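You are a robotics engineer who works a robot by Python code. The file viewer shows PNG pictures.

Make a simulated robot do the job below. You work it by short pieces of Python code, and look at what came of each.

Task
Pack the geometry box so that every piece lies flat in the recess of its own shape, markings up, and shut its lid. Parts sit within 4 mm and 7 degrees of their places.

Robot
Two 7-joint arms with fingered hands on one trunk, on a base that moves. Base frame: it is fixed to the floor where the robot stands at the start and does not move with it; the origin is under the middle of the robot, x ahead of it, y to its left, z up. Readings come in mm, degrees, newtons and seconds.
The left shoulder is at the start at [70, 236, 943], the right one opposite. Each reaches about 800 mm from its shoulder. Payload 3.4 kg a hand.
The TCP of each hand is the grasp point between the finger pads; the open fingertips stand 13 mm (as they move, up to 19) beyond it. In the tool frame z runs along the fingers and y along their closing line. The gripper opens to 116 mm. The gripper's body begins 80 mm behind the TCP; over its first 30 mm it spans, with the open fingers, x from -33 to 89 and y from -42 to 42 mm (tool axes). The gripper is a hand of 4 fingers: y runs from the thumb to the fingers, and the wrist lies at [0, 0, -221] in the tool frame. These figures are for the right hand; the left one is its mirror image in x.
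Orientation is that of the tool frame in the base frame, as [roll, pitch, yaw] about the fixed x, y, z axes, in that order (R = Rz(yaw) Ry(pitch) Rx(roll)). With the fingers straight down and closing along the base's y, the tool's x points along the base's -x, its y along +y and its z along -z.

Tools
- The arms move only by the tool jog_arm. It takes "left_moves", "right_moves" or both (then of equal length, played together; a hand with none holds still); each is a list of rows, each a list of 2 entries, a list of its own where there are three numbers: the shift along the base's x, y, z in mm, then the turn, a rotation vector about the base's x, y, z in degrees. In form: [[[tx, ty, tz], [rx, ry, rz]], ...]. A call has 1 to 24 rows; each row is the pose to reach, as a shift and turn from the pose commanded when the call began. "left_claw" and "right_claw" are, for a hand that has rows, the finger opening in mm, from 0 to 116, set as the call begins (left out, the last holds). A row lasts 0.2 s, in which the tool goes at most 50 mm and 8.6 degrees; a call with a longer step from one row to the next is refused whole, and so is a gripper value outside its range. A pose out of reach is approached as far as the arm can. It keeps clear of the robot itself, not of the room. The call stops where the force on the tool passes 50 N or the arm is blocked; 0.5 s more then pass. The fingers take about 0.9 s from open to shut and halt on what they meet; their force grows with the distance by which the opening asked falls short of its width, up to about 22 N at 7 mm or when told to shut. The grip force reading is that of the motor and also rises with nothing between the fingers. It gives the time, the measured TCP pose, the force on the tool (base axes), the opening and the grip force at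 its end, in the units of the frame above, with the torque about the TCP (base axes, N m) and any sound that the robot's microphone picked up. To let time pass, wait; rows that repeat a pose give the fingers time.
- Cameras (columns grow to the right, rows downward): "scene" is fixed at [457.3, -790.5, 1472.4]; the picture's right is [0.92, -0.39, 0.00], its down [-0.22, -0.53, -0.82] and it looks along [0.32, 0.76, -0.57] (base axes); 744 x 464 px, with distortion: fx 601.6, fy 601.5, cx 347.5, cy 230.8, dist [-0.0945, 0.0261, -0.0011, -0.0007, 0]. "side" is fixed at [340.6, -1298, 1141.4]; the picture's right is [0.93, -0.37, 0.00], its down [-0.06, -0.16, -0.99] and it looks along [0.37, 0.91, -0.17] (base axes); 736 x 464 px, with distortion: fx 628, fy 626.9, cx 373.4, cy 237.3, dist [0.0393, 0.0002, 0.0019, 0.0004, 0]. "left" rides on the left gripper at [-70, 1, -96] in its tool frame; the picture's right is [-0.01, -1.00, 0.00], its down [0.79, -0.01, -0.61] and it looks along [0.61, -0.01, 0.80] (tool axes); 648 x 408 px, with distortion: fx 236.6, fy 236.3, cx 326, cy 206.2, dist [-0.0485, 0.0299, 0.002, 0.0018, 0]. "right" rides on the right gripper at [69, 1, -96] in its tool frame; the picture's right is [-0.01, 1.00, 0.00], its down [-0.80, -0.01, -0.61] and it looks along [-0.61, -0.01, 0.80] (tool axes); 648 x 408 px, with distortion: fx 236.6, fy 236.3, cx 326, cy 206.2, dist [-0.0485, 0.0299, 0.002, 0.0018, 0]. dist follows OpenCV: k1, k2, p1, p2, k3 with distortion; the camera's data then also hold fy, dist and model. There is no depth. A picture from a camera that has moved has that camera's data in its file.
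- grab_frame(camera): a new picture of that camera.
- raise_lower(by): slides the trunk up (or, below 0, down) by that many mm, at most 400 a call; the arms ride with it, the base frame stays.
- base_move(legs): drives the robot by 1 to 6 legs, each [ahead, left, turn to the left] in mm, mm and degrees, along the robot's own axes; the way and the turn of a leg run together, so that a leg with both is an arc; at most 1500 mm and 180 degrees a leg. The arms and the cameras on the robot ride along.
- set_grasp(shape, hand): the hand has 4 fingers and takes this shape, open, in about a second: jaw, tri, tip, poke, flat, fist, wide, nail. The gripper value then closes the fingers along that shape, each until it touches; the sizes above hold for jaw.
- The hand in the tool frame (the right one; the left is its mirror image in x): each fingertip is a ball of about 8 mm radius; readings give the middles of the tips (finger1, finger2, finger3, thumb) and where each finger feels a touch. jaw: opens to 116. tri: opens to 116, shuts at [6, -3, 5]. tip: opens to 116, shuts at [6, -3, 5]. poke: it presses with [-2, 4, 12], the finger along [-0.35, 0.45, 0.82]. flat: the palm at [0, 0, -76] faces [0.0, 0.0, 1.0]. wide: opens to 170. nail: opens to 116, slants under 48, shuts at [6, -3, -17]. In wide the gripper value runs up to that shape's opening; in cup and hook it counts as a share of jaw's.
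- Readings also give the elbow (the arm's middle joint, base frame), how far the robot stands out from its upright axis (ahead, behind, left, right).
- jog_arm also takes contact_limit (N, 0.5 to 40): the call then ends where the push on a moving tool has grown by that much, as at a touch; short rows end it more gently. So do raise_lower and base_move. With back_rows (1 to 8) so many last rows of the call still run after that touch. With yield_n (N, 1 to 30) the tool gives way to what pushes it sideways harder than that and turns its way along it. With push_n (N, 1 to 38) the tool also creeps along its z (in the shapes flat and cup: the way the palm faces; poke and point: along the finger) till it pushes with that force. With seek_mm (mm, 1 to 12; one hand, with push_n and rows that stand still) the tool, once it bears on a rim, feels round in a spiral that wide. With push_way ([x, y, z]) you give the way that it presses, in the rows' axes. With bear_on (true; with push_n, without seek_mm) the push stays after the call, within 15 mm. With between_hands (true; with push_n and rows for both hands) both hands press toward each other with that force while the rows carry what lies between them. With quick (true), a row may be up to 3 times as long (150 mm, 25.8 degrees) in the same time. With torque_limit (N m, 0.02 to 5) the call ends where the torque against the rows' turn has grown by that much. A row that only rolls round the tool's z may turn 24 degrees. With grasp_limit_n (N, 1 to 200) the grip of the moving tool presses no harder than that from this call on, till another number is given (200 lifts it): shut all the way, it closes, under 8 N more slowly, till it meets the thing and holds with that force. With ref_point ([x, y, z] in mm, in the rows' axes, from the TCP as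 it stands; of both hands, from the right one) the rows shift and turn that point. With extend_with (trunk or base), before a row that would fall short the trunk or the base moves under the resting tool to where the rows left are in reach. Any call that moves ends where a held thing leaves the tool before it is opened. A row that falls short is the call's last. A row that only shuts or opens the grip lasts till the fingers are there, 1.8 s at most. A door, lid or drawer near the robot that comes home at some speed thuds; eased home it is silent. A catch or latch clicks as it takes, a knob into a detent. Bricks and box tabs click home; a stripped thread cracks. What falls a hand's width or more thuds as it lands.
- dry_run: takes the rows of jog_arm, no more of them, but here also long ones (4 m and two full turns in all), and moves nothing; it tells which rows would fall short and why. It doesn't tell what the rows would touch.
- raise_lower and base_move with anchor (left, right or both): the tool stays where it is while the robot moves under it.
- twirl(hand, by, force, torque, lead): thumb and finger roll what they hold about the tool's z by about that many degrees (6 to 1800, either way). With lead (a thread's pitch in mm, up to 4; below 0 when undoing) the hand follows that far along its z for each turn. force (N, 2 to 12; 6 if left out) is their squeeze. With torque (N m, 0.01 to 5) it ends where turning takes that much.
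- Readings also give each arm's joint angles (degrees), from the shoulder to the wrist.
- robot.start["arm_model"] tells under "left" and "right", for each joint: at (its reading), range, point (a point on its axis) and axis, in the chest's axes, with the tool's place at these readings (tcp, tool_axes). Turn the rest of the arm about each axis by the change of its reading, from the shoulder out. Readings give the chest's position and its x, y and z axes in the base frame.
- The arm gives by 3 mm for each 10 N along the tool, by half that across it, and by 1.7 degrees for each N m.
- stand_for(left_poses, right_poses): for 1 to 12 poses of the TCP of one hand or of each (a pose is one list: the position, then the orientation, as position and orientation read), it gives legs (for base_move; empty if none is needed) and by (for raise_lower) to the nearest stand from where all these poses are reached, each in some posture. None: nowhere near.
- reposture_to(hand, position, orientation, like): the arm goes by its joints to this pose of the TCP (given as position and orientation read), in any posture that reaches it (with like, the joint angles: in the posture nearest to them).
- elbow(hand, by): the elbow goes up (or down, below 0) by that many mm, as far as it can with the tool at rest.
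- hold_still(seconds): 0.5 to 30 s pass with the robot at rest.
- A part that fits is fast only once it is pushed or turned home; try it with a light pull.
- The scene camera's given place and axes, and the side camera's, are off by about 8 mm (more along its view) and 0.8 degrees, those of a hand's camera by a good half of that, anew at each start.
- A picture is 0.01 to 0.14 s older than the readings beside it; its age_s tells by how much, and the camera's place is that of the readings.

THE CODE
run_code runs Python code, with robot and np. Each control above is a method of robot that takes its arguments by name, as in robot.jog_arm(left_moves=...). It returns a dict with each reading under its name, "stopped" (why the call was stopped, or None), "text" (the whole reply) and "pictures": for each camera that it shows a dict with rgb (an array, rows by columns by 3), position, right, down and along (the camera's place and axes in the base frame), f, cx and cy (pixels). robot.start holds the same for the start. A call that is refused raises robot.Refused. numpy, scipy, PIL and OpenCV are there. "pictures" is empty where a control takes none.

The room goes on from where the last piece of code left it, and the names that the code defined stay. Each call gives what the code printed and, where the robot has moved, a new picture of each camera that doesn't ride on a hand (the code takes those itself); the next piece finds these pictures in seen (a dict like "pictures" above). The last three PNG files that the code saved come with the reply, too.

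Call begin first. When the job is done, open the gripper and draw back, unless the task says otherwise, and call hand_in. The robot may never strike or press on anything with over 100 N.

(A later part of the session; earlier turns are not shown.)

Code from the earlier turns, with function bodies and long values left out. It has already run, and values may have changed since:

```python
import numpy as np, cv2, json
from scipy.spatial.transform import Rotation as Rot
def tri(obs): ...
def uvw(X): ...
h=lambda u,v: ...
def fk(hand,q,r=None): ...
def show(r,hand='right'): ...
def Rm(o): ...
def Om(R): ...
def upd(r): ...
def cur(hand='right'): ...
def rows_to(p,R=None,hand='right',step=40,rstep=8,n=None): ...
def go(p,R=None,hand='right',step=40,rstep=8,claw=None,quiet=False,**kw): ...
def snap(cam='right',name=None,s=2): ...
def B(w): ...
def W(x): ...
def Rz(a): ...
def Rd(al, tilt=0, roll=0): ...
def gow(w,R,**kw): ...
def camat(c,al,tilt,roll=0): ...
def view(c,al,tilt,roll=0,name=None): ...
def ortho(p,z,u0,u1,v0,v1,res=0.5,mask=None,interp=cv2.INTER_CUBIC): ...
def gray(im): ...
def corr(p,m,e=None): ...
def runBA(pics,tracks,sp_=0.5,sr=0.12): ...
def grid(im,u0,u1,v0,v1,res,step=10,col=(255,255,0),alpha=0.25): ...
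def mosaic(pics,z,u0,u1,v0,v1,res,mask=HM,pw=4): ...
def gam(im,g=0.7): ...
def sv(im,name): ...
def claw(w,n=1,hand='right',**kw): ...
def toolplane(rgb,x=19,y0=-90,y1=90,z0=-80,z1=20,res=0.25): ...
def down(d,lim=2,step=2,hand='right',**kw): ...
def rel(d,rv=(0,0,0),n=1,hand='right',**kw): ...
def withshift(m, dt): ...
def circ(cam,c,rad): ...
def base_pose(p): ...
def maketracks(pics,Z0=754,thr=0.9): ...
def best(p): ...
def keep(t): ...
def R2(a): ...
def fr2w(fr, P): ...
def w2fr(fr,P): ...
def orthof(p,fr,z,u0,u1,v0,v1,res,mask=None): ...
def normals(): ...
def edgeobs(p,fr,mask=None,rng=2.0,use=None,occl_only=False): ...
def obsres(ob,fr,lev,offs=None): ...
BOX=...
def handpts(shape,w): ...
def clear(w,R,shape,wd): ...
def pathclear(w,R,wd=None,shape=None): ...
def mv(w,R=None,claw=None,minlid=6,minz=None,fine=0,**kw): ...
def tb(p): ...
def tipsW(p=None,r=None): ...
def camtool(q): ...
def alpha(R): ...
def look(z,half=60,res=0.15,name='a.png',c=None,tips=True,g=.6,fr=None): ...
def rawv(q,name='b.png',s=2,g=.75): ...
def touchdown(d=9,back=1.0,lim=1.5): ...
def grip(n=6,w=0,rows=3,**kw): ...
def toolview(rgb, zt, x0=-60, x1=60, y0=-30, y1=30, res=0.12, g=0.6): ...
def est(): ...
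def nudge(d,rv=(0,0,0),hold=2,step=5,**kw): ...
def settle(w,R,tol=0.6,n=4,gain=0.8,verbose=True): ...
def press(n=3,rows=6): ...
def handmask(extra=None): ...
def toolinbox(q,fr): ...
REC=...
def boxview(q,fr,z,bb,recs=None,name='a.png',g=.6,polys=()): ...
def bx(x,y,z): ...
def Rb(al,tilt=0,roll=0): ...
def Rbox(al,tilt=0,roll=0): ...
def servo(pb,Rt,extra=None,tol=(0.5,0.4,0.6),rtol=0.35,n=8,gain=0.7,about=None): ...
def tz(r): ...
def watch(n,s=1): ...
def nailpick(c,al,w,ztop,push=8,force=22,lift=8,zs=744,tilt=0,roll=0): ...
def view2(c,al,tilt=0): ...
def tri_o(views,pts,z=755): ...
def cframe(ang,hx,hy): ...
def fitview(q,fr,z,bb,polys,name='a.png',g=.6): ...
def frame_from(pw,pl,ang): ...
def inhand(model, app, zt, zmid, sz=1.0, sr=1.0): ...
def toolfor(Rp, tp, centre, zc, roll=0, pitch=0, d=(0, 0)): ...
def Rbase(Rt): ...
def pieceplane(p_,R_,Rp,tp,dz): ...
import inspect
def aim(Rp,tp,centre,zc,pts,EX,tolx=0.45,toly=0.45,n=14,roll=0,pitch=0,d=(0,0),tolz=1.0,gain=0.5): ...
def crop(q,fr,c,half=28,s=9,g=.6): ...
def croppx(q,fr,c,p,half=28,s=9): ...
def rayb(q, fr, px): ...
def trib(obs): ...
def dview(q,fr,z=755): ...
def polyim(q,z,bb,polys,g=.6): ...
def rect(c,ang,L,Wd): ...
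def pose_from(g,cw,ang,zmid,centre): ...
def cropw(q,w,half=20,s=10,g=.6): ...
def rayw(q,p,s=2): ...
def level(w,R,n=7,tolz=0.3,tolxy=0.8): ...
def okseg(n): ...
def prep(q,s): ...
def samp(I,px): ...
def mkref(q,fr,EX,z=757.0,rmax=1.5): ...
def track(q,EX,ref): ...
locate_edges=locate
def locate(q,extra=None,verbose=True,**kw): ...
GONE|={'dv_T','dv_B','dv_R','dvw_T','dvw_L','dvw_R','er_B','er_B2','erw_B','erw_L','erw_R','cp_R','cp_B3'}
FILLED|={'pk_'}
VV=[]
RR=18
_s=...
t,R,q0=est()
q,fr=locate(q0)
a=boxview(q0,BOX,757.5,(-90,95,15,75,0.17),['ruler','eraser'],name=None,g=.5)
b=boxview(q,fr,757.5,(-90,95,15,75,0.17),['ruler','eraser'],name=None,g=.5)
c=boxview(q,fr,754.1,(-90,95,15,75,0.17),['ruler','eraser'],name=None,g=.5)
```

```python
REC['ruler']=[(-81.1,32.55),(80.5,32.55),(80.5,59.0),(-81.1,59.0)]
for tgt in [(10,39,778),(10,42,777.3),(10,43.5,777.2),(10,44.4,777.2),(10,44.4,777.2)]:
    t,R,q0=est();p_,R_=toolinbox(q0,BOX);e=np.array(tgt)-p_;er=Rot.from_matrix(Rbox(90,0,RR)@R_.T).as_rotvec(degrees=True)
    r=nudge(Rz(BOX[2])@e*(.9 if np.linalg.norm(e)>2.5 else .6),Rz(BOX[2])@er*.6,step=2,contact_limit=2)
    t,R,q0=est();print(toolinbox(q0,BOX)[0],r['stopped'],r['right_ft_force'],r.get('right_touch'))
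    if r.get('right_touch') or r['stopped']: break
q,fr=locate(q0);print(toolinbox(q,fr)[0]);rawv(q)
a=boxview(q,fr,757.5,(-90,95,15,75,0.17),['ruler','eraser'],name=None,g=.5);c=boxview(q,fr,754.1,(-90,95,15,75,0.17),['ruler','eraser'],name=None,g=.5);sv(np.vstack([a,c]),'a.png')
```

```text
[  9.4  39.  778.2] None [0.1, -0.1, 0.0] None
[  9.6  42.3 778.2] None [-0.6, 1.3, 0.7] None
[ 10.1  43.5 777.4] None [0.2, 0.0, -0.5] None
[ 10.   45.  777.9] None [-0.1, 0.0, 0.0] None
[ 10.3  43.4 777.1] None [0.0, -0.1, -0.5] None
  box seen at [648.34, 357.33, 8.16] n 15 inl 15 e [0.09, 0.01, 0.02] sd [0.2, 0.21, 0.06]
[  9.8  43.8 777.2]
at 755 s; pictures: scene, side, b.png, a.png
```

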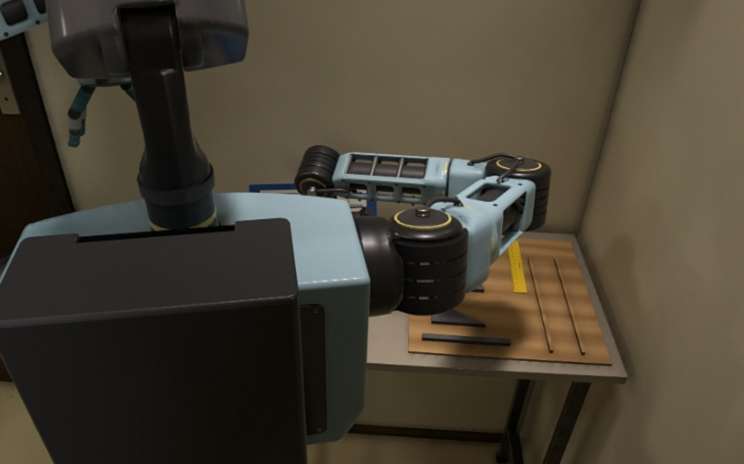

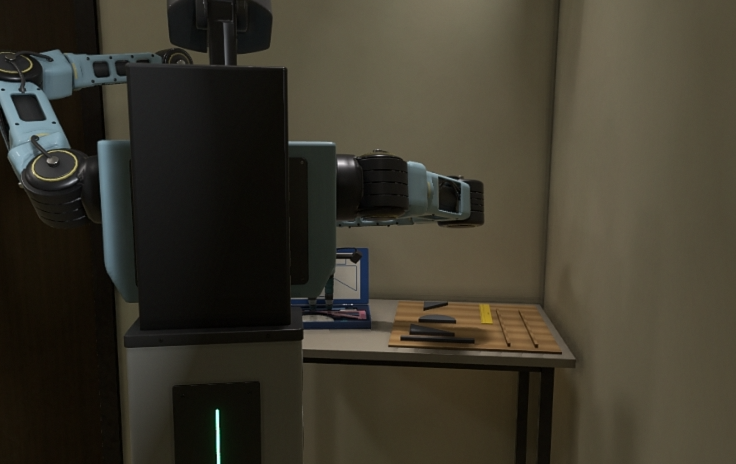

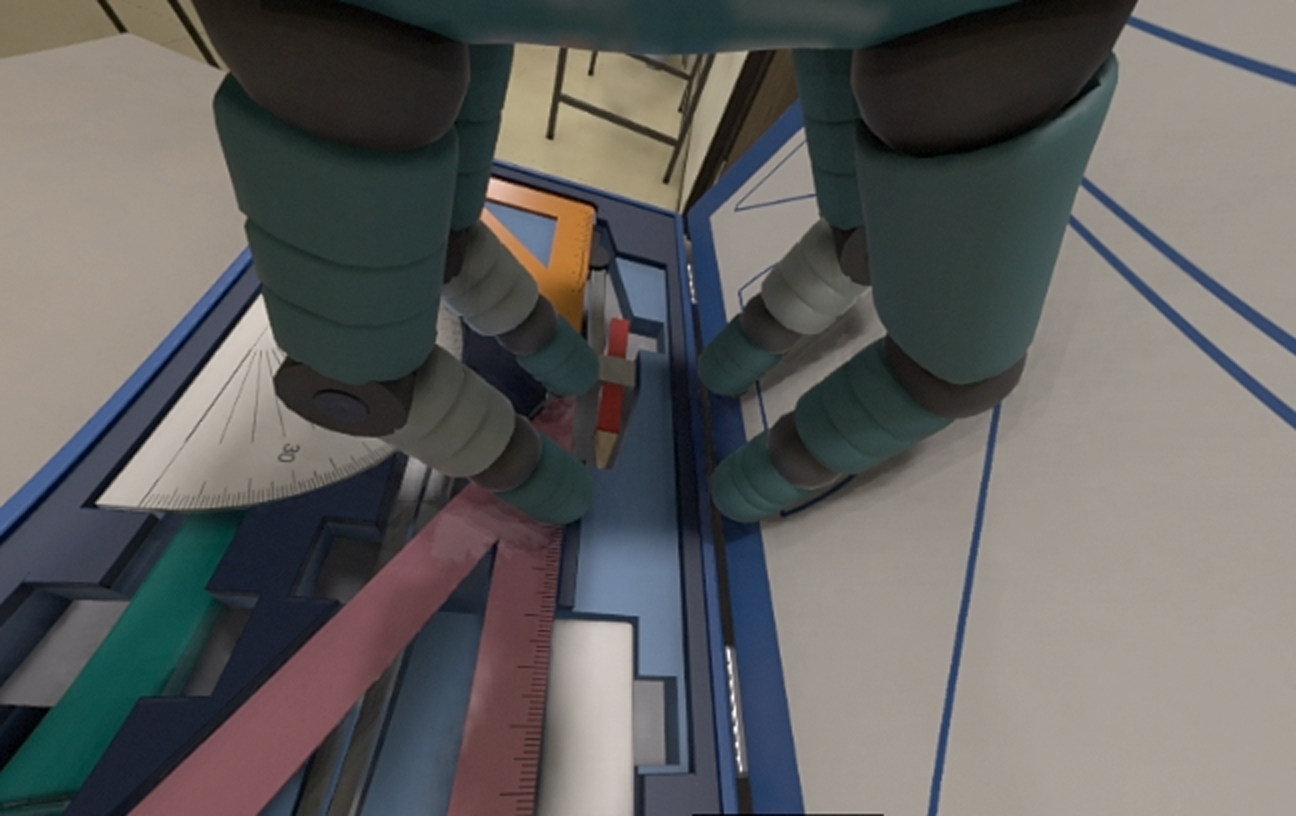

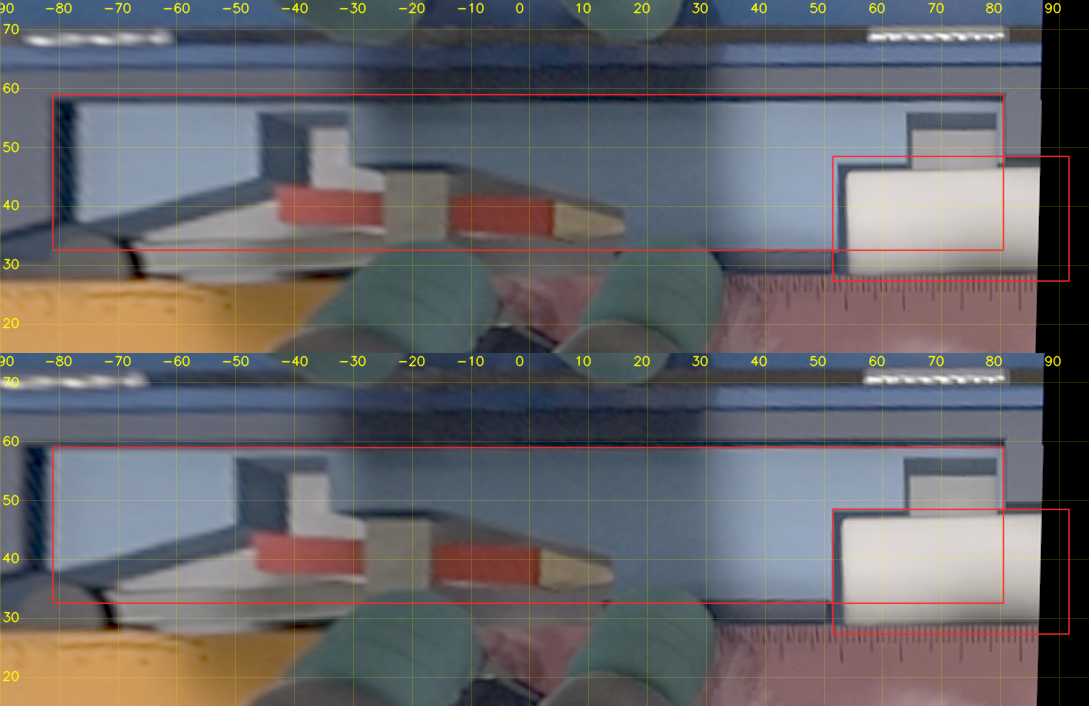

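```python
EXR=[(x,y,z) for x in(-93,73) for y in(-14,14) for z in(3,6)]
REF_R=mkref(q,fr,EXR);qref_R=(q,fr);print(len(REF_R['P']))
r=mv(fr2w(BOX,np.array([10,25,790.])),Rb(90,0,RR),step=6,minlid=0)
r=mv(fr2w(BOX,np.array([40,-10,805.])),Rb(90),step=12,rstep=5)
r=mv((880,380,815),Rd(140),step=25,rstep=7)
r=mv((1015,438,805),Rd(178.2),step=20,rstep=7)
r=upd(robot.set_grasp(shape='nail',hand='right'))
r=claw(34,5)
r=mv((1015,438,772),Rd(178.2),step=10);upd(robot.hold_still(seconds=.5))
qr=look(748.7,half=90,res=0.19,c=(1015,438));rawv(qr)
```

```text
2500
at [653.7 381.7 786.6] err [-0.4 -2.2 -3.4] rot [ 0.5  0.1 -0.3] clr [  2. 128. 758.] elb u 963 q7 78 F [0.5, 0.9, 0.1] w 26.9
at [690.6 355.9 808.1] err [1.8 2.4 3.1] rot [0.  0.  0.1] clr [ 25. 150. 767.] elb u 975 q7 66 F [-0.3, 0.4, 0.5] w 26.9
at [878.2 378.9 813.1] err [-1.8 -1.1 -1.9] rot [-0.4 -0.   0. ] clr [ 50. 116. 795.] elb u 1064 q7 -6 F [-0.7, 0.1, -0.7] w 26.9
at [1013.   439.1  805.2] err [-2.   1.1  0.2] rot [0.  0.3 0.1] clr [100.  40. 792.] elb u 1068 q7 -73 F [0.1, -0.4, 0.4] w 26.9
at [1017.5  438.1  772.5] err [2.5 0.1 0.5] rot [ 0.4 -0.2  0.1] clr [187.  39. 780.] elb u 1065 q7 -73 F [1.0, -1.3, 0.5] w 33.5
tool by camera [1016.7  438.4  771.7] alpha 178.31
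at 767 s; pictures: scene, side, a.png, b.png
```

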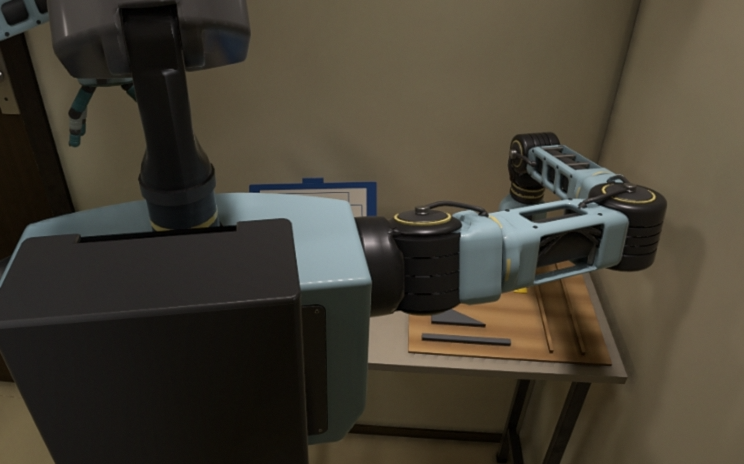

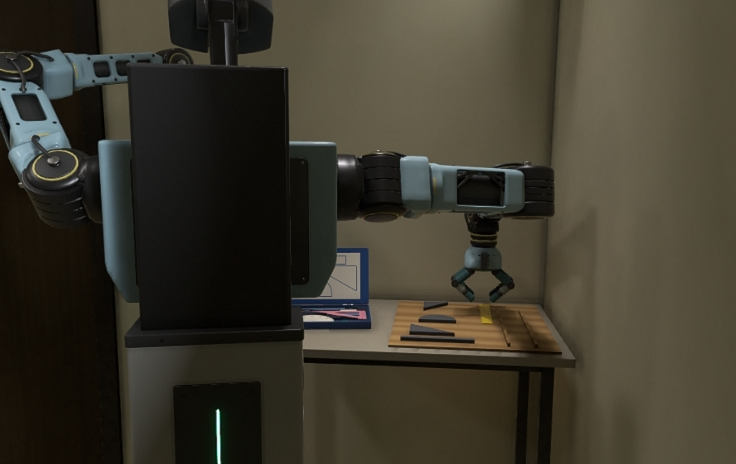

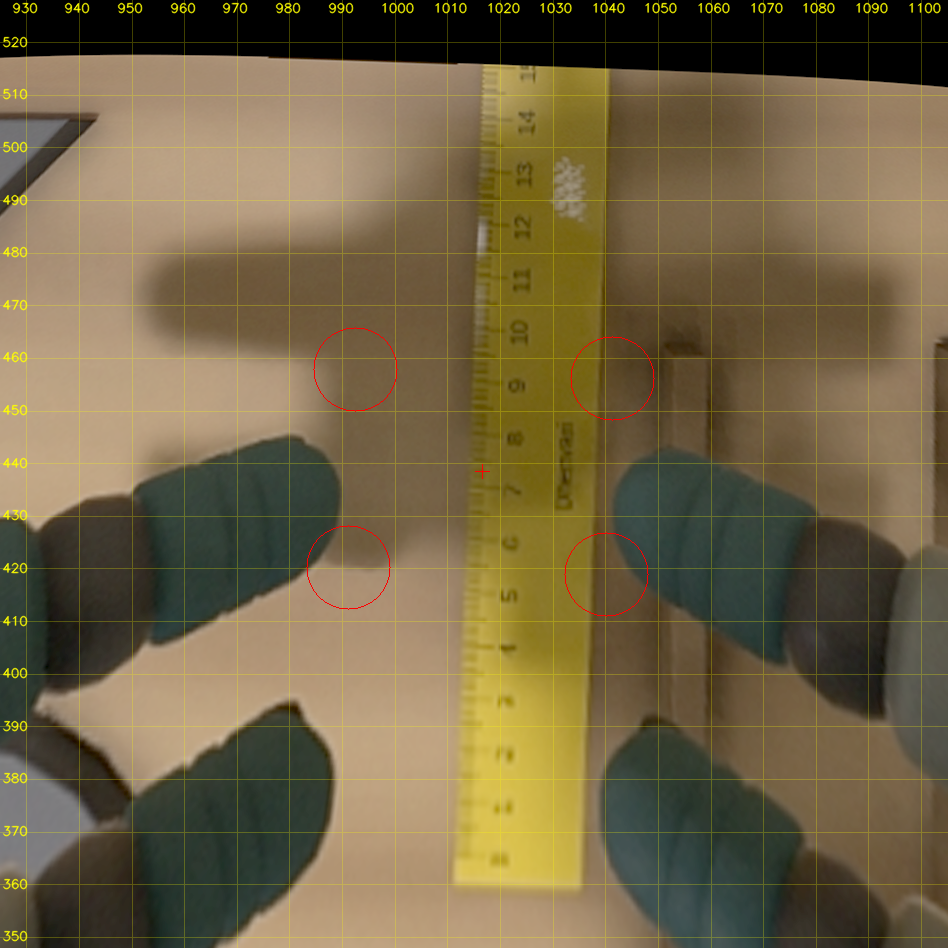

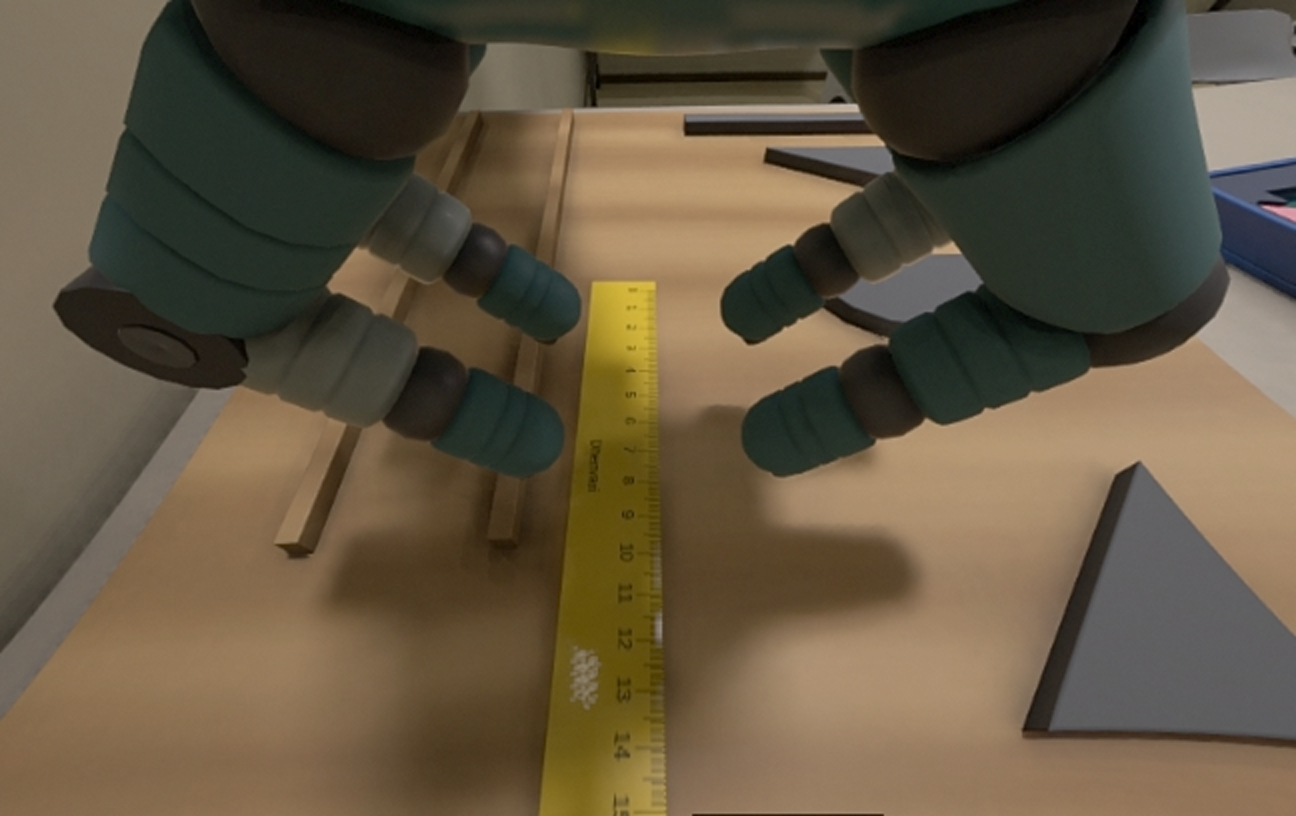

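```python
r=claw(3,4,grasp_limit_n=4)
r=mv((1026.2,438.5,752),Rd(178),step=8)
t,R,q=settle((1026.2,438.5,746),Rd(178),tol=0.9,n=2)
r=down(8,1.5,1);print(r.get('right_touch'))
r=press(3,4)
d=B(np.array([-1.,0,0]))
r=upd(robot.jog_arm(right_moves=[[list(map(float,d*2.0*(i+1))),[0,0,0]] for i in range(11)],push_n=3))
print(r['stopped'],W(cur()[0]),r['right_ft_force'],r.get('right_touch'))
r=rel((0,0,12),n=2)
qr=look(748.7,half=90,res=0.19,c=(1005,438))
```

```text
at [1025.1  437.8  753.4] err [-1.1 -0.7  1.4] rot [-0.2 -0.1 -0.2] clr [198.  40. 762.] elb u 1063 q7 -75 F [0.6, -1.0, 0.5] w 3.3
  settle [1026.2  438.3  753. ] e [-0.   0.2 -7. ] er [0.2 0.2 0.2]
  settle [1026.3  438.9  747.4] e [-0.1 -0.4 -1.4] er [0.1 0.1 0.2]
  settle [1025.   437.2  746.2] e [ 1.2  1.3 -0.2] er [-0.1 -0.3 -0.2]
down: stopped in row 8 (right hand): the force on the tool changed by as much as was asked; the commanded pose now lies on the row's line, as far along as the tool got [1023.6  437.3  739.1] F [0.1, 0.1, 0.1] T [0.01, 0.01, -0.02] w 2.9
[None, None, None, [15.5, -7.4, -8.6]]
press None [1023.9  437.4  738.8] [0.2, 0.3, 3.1] [-0.48, 0.18, 2.27] 
 touch [[17.4, 5.9, -9.5], [-20.1, 6.1, -9.3], [-20.5, -6.0, -8.8], [16.8, -6.1, -8.5]] 
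 tips [[19.0, 10.6, -17.6], [-18.6, 9.0, -18.0], [-18.6, -8.9, -18.6], [19.2, -9.8, -17.9]]
None [1003.8  437.3  739.3] [0.4, -0.7, 3.1] [[17.5, 6.1, -7.8], [-18.4, 7.0, -9.1], None, None]
rel: None [1003.9  438.3  749.7] F [0.5, 0.3, 0.0] w 3.3 g 0.1 
tool by camera [1003.7  438.9  749.3] alpha 178.25
at 779 s; pictures: scene, side, a.png
```

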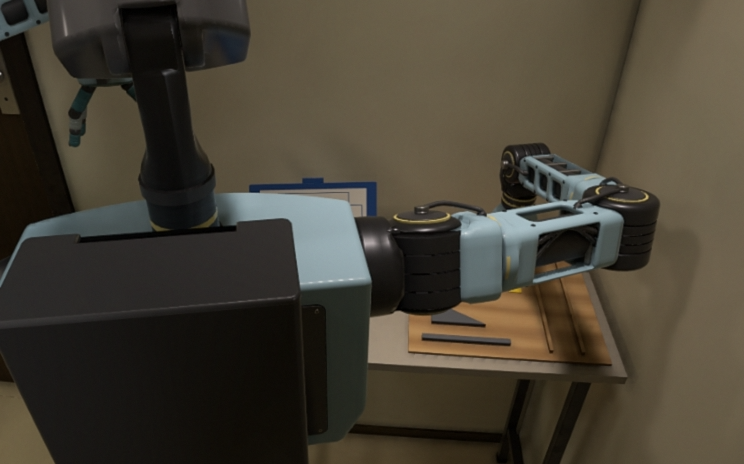

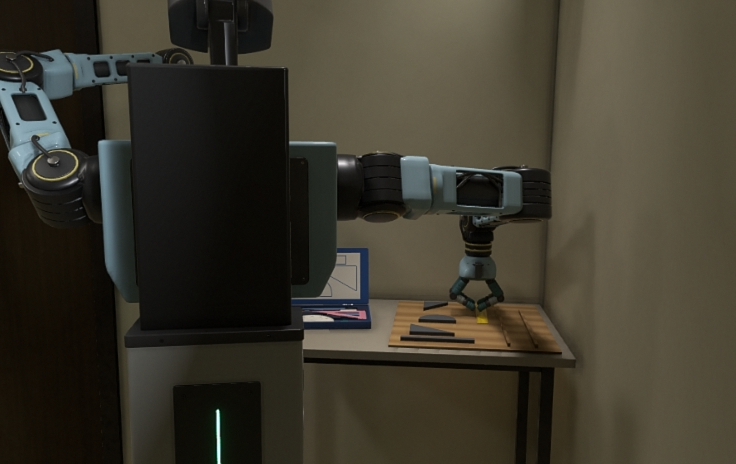

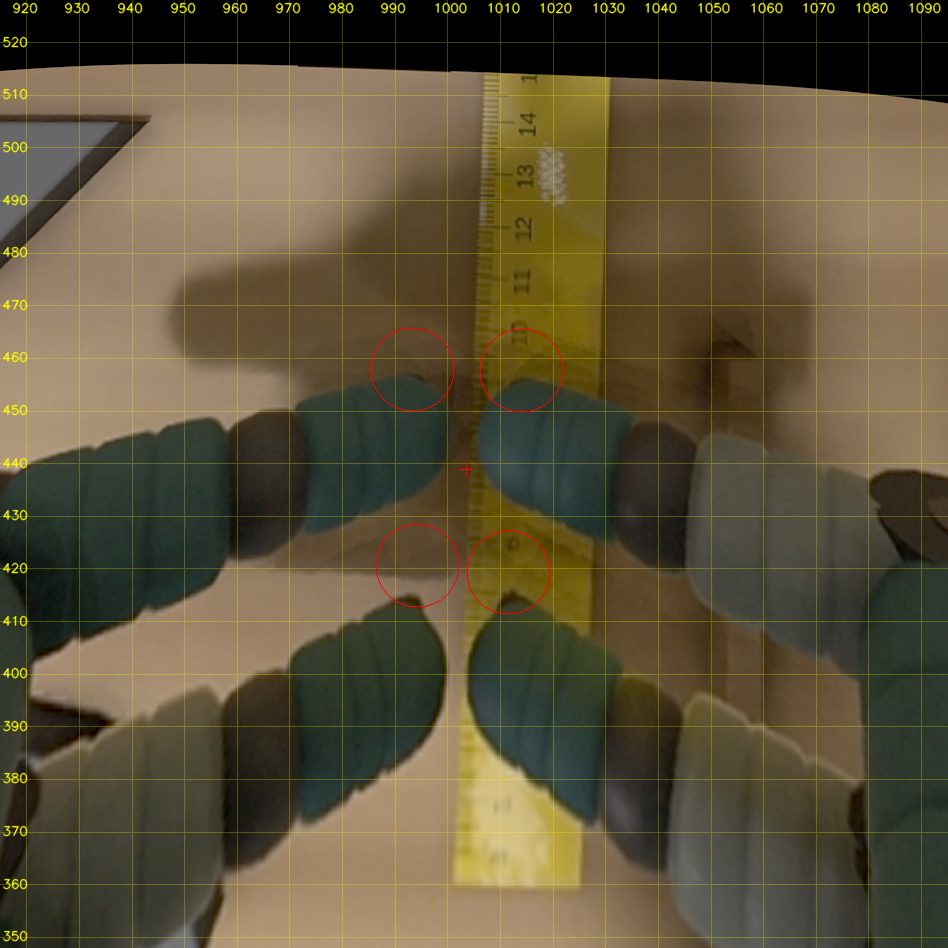

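```python
r=claw(25,4)
t,R,q=settle((1016.2,438.5,746),Rd(177.8),tol=0.8,n=4)
r=down(9,2,1);print(r.get('right_touch'))
r=press(3,5)
qr=look(748.7,half=50,res=0.12,c=(1016,438))
```

```text
settle [1003.4  439.   749.3] e [12.8 -0.5 -3.3] er [-0.1 -0.3 -0.5]
  settle [1013.4  437.2  747.2] e [ 2.8  1.3 -1.2] er [-0.   0.1 -0. ]
  settle [1016.   438.3  746.1] e [ 0.2  0.2 -0.1] er [ 0.  -0.  -0.1]
down: stopped in row 9 (right hand): the force on the tool changed by as much as was asked; the commanded pose now lies on the row's line, as far along as the tool got [1015.3  437.4  738.3] F [-0.2, 0.1, -0.4] T [0.01, 0.0, 0.0] w 25.2
None
press None [1015.3  437.4  738. ] [0.7, -0.4, 3.5] [0.35, 0.15, 2.38] 
 touch [[18.6, 19.9, -7.8], [-19.2, 19.0, -8.8], None, [16.4, -19.2, -8.5]] 
 tips [[19.2, 20.9, -18.2], [-18.7, 21.1, -18.2], [-18.8, -20.3, -17.9], [19.6, -20.3, -16.7]]
tool by camera [1015.8  437.4  737.4] alpha 177.91
at 786 s; pictures: scene, side, a.png
```

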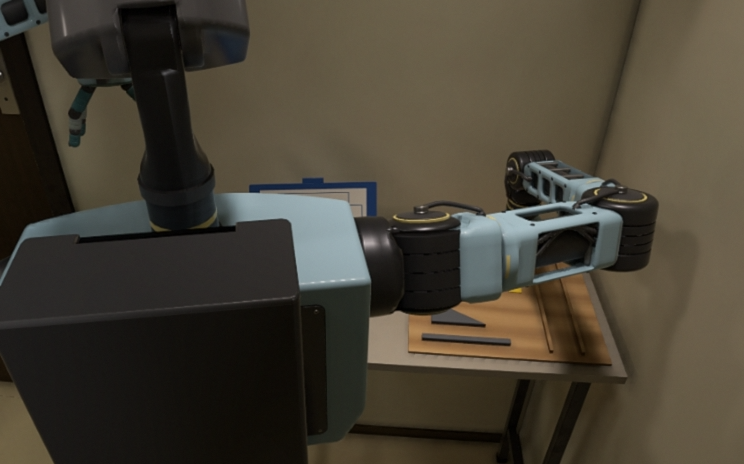

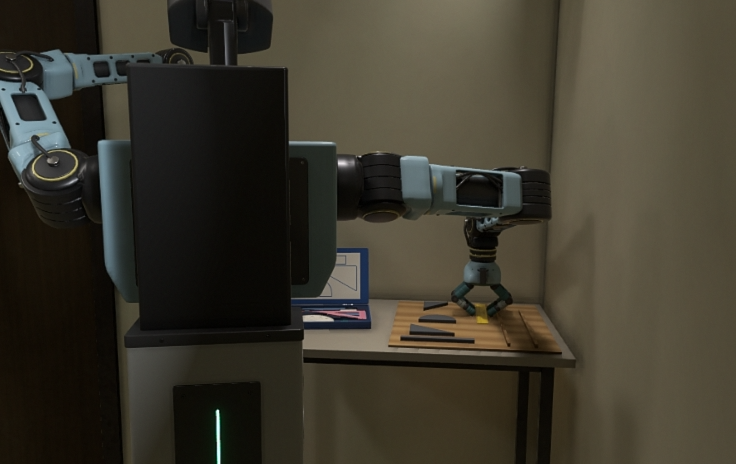

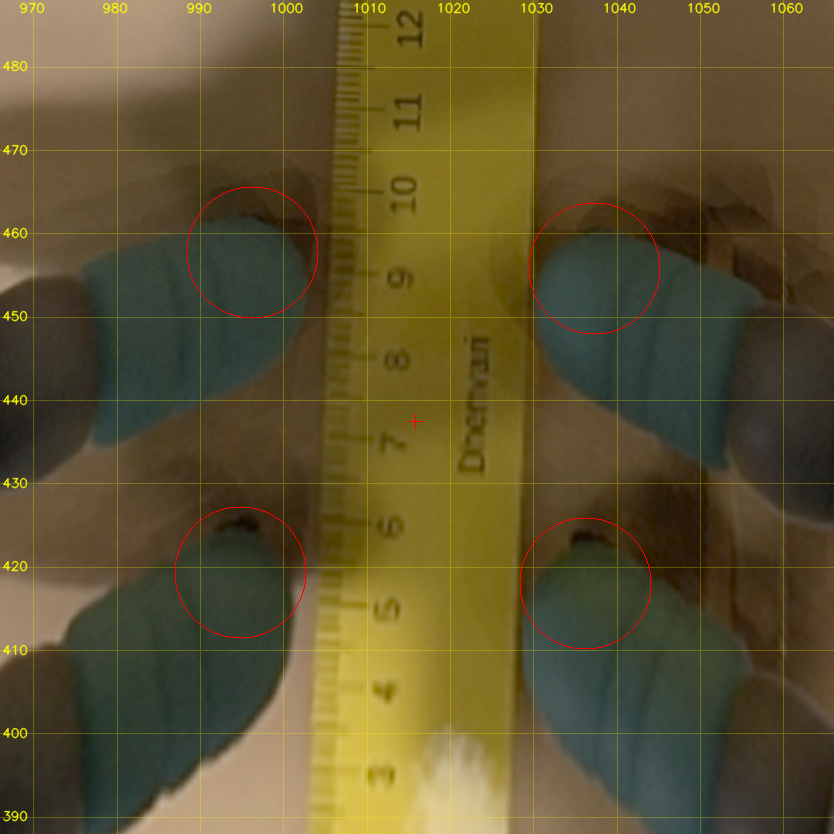

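```python
r=grip(5,0,3,push_n=4)
g0=best(snap('right'));tg,Rg=camtool(g0);print('tool',tg,alpha(Rg))
r=rel((0,0,8),n=1)
g1=best(snap('right'))
watch(1)
g2=best(snap('right'))
sv(np.vstack([toolview(g['rgb'],tg[2]-748.7,-85,75,-22,22,0.15) for g in (g0,g1,g2)]),'a.png');rawv(g2)
```

```text
grip None w 14.0 g 4.7 F [-0.4, -0.1, 5.2] [1015.5  437.5  737.8] 
 tips [[18.4, 14.5, -17.7], [-19.1, 15.5, -18.3], [-19.0, -15.1, -18.2], [19.3, -14.5, -18.3]] 
 touch [[19.6, 12.3, -9.8], [-17.7, 12.1, -10.5], [-19.3, -12.1, -10.5], [17.9, -12.1, -10.4]]
tool [1016.   437.4  737.2] 177.90549288894977
rel: None [1014.5  437.9  743.1] F [0.0, 0.2, -0.2] w 13.9 g 4.7 [[19.1, 11.7, -9.8], [-18.3, 12.2, -8.7], [-18.4, -12.3, -9.2], [19.1, -12.6, -9.3]]
  t 789.4 w 13.9 g 4.8 Fz -0.4 z 743.0 [(12.7, -8.4), (12.3, -9.1), (-12.4, -9.2), (-12.3, -10.7)]
at 789 s; pictures: scene, side, a.png, b.png
```

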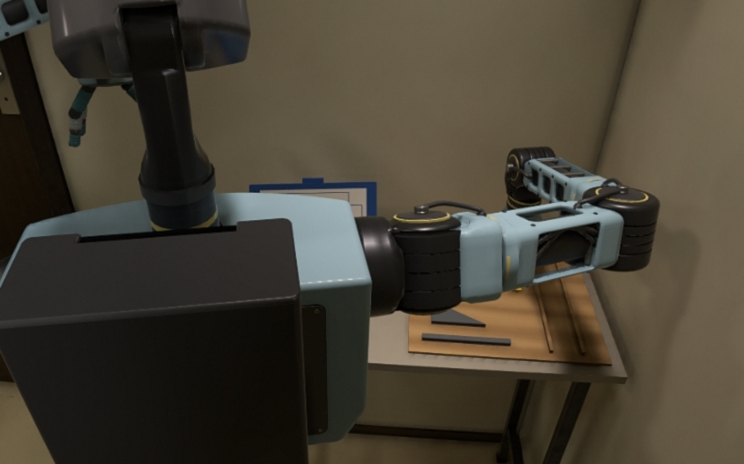

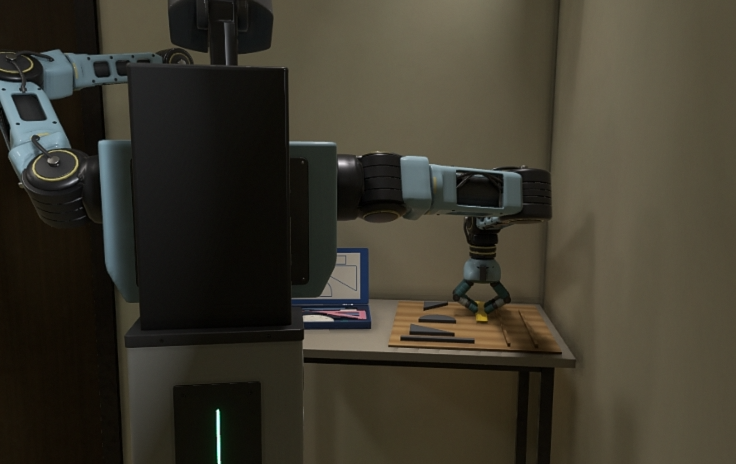

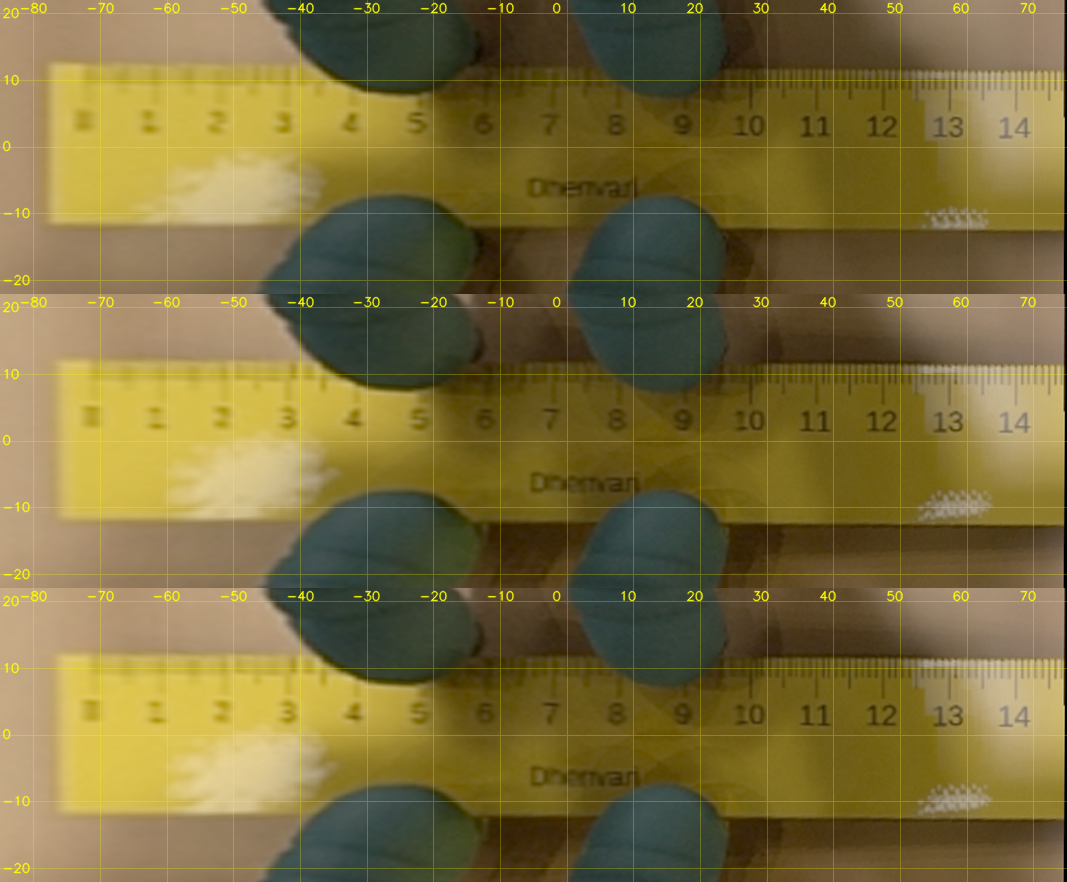

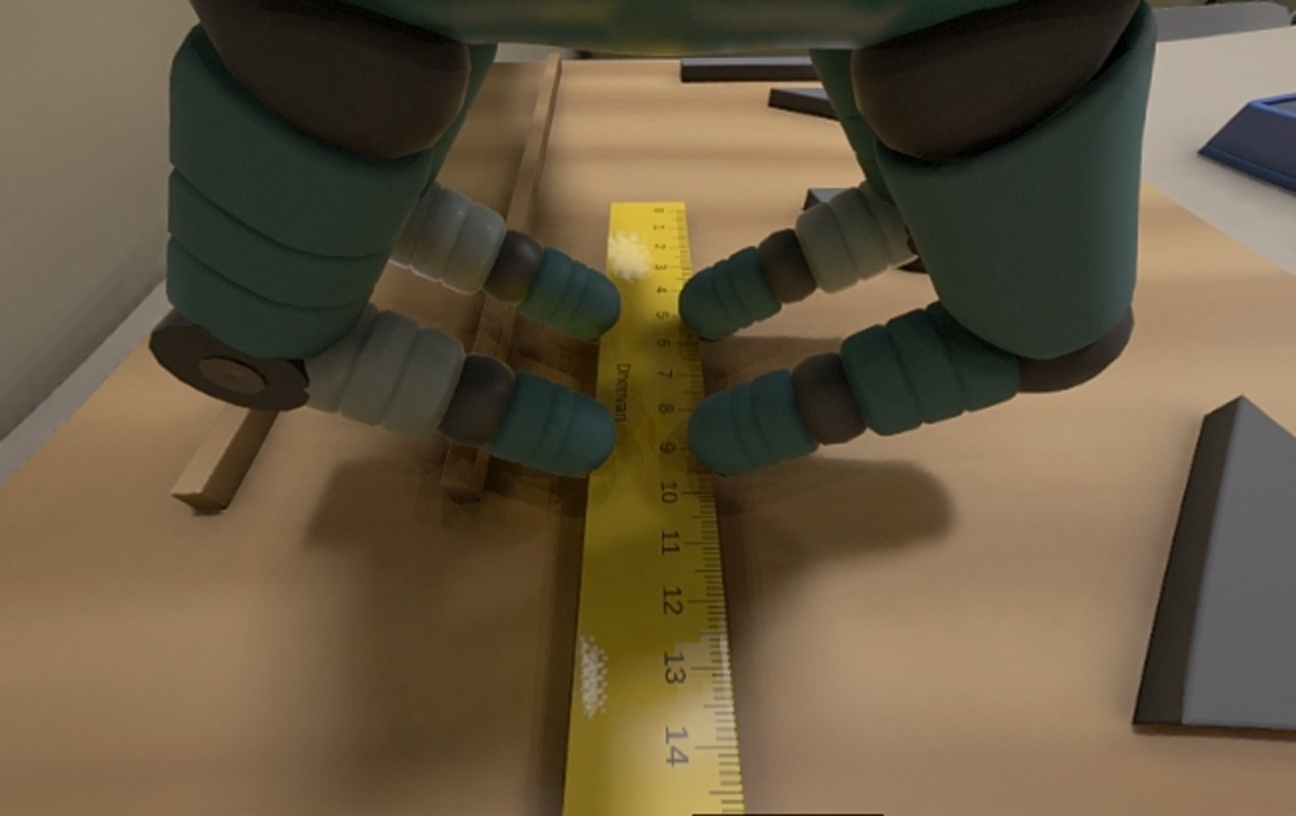

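```python
r=rel((0,0,22),n=3)
r=mv((960,340,768),Rd(130),step=14,rstep=6)
r=mv((914,228.5,762),Rd(90),step=14,rstep=6)
print(tz(r))
q=look(754.5,half=85,res=0.17,c=(916,228));rawv(q)
sv(toolview(q['rgb'],-11.5,-85,75,-22,22,0.15),'c.png')
```

```text
rel: None [1015.2  437.3  765.1] F [-0.5, 0.4, -0.1] w 13.9 g 4.9 [[19.5, 11.7, -9.0], [-18.2, 11.6, -8.8], [-18.8, -11.9, -9.6], [19.0, -11.2, -10.1]]
at [960.2 339.8 768.7] err [ 0.2 -0.2  0.7] rot [-0.1  0.3 -0.2] clr [163.  41. 775.] elb u 1088 q7 -9 F [-0.2, -0.9, 0.5] w 12.6
at [912.9 227.2 761.7] err [-1.1 -1.3 -0.3] rot [ 0.  -0.2  0.1] clr [164. 122. 772.] elb u 1086 q7 45 F [-0.1, -0.8, -0.2] w 12.6
[(12.0, -9.0), (12.3, -9.1), (-12.0, -8.7), (-11.9, -9.0)]
tool by camera [913.5 226.8 760.9] alpha 90.15
at 795 s; pictures: scene, side, a.png, b.png, c.png
```

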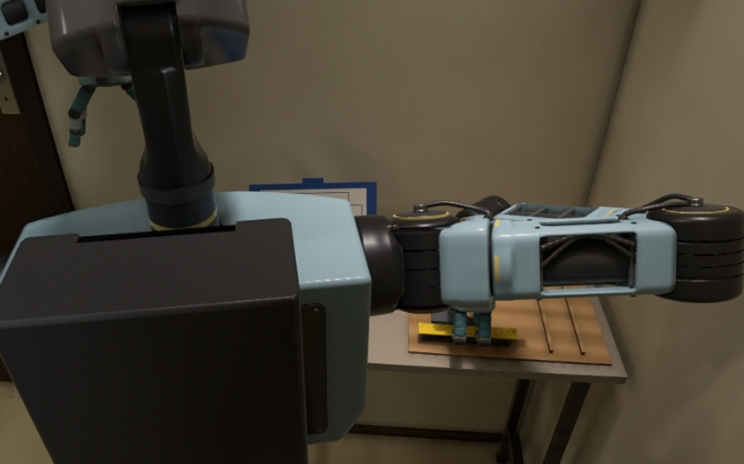

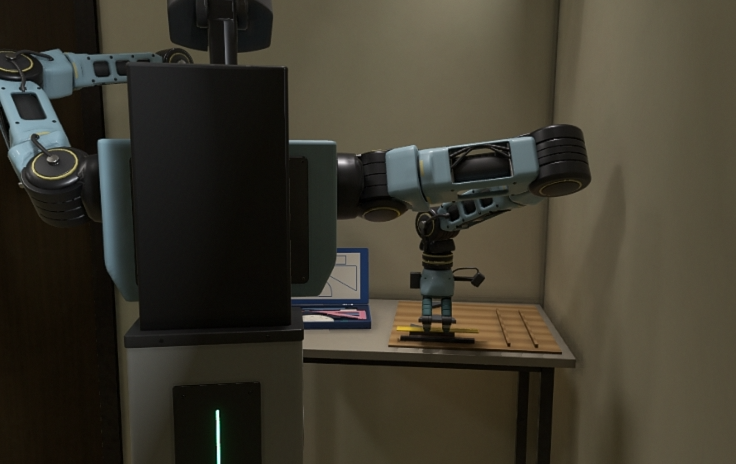

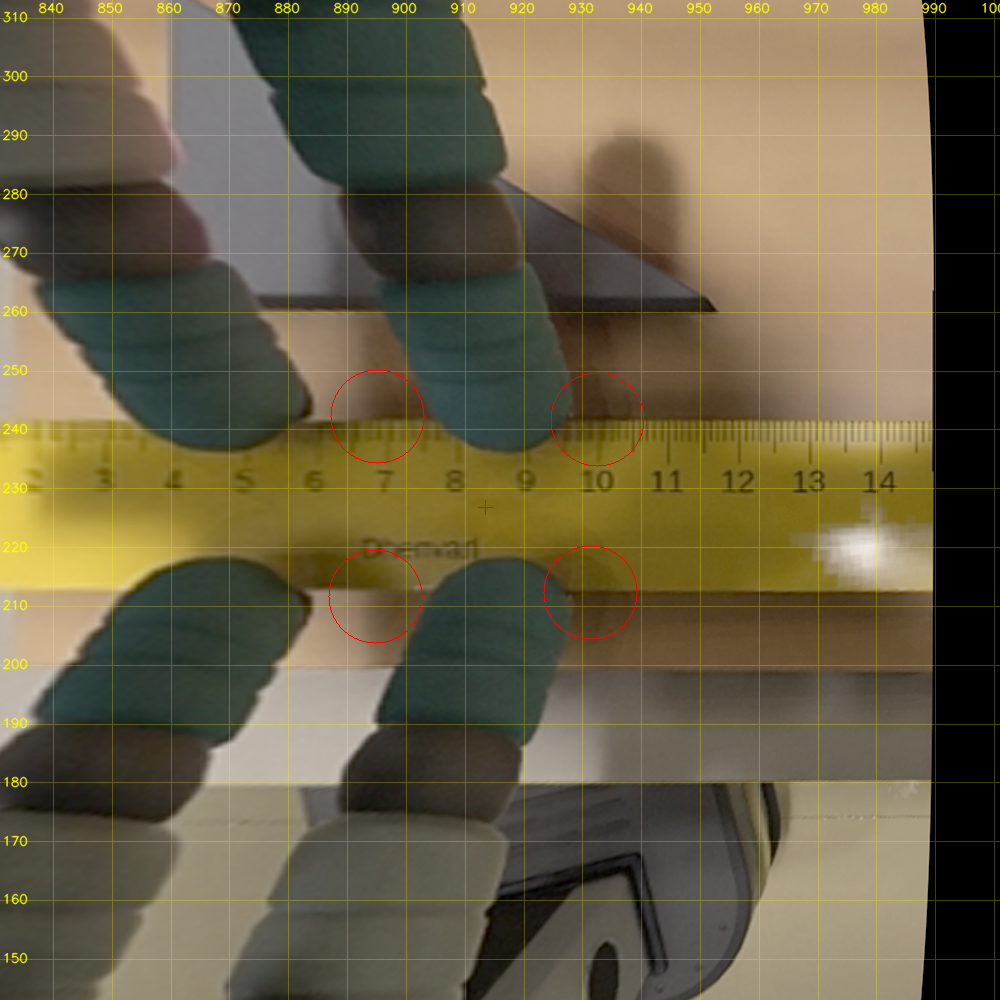

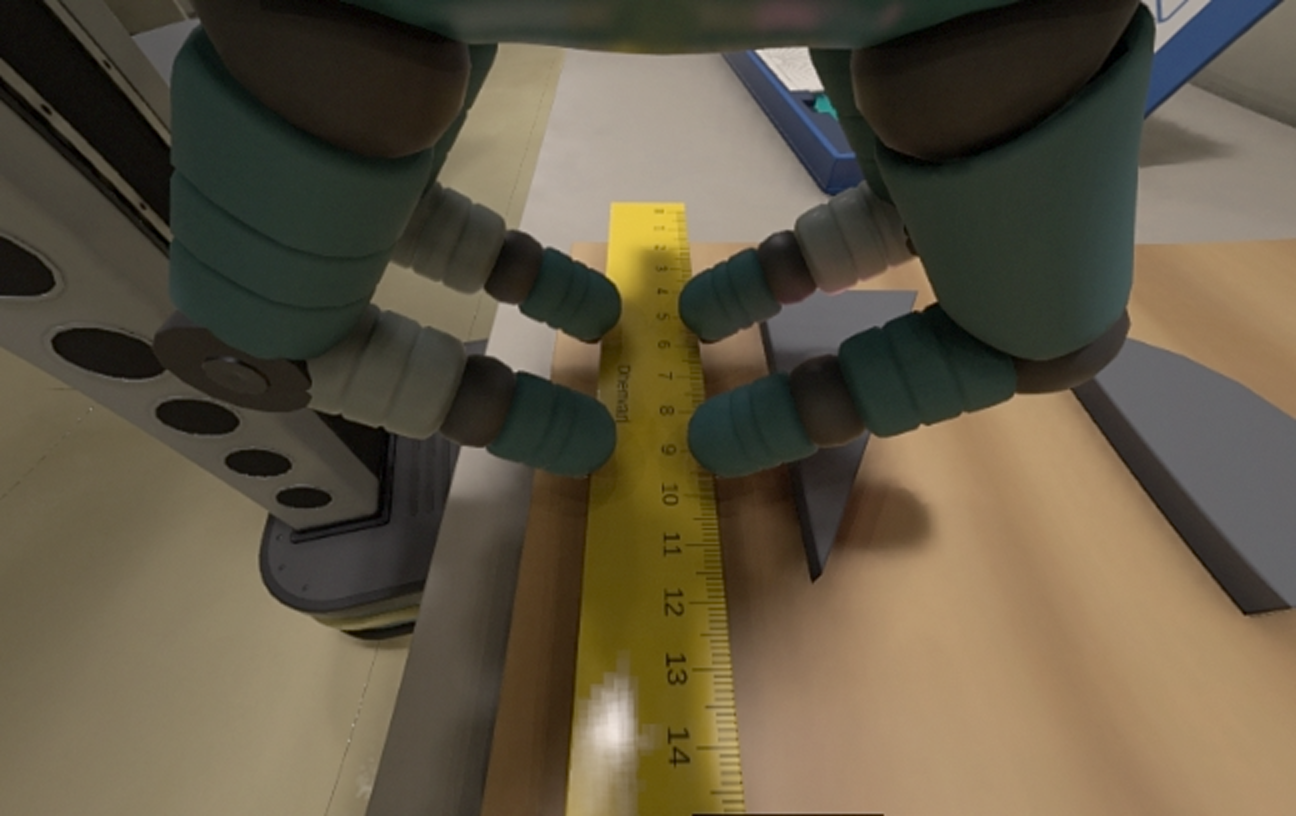

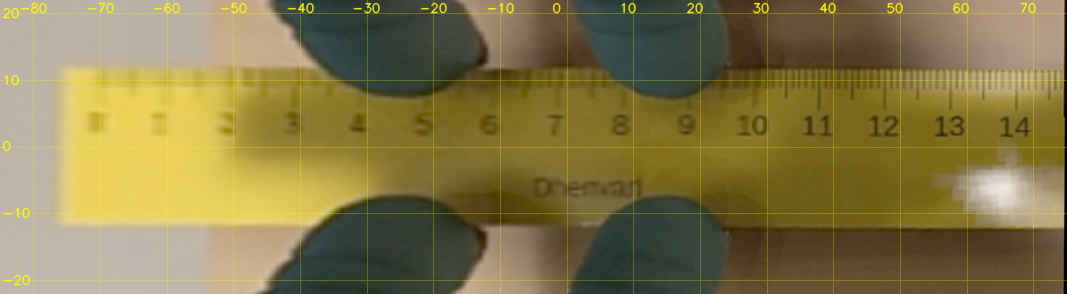

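```python
t,R,q=settle((913.8,228.1,750),Rd(90),tol=0.7,n=3)
r=down(t[2]-745.6,1.5,0.8);t,R,q=est();print(t,tz(r))
sv(toolview(q['rgb'],-11.5,-85,75,-22,22,0.15),'c.png')
r=claw(25,3);print(r['right_ft_force'],r.get('right_touch'))
r=rel((0,0,14),n=2)
r=rel((12,0,22),n=2)
q=look(756.2,half=90,res=0.17,c=(916,228));rawv(q)
```

```text
settle [913.5 226.8 760.9] e [  0.3   1.3 -10.9] er [ 0.   0.2 -0.1]
  settle [913.2 228.6 752.8] e [ 0.6 -0.5 -2.8] er [ 0.2  0.2 -0.1]
  settle [912.9 229.1 751. ] e [ 0.9 -1.  -1. ] er [-0.1 -0.3 -0.2]
  settle [914.7 228.1 749.5] e [-0.9  0.   0.5] er [-0.2  0.1  0.4]
down: None [914.4 228.3 746.4] F [-1.0, -0.3, -0.1] T [0.02, 0.01, -0.02] w 12.6
[914.7 228.5 746.2] [(12.0, -8.7), (11.7, -9.6), (-12.0, -8.4), (-12.1, -8.9)]
[0.1, 0.6, -0.6] None
rel: None [914.5 228.  759.1] F [-0.6, 2.2, -0.5] w 25.0 g 0.0 
rel: None [925.4 228.  782.5] F [-0.6, -0.4, 0.2] w 25.0 g 0.0 
tool by camera [925.7 228.3 782.1] alpha 89.66
at 802 s; pictures: scene, side, c.png, a.png, b.png
```

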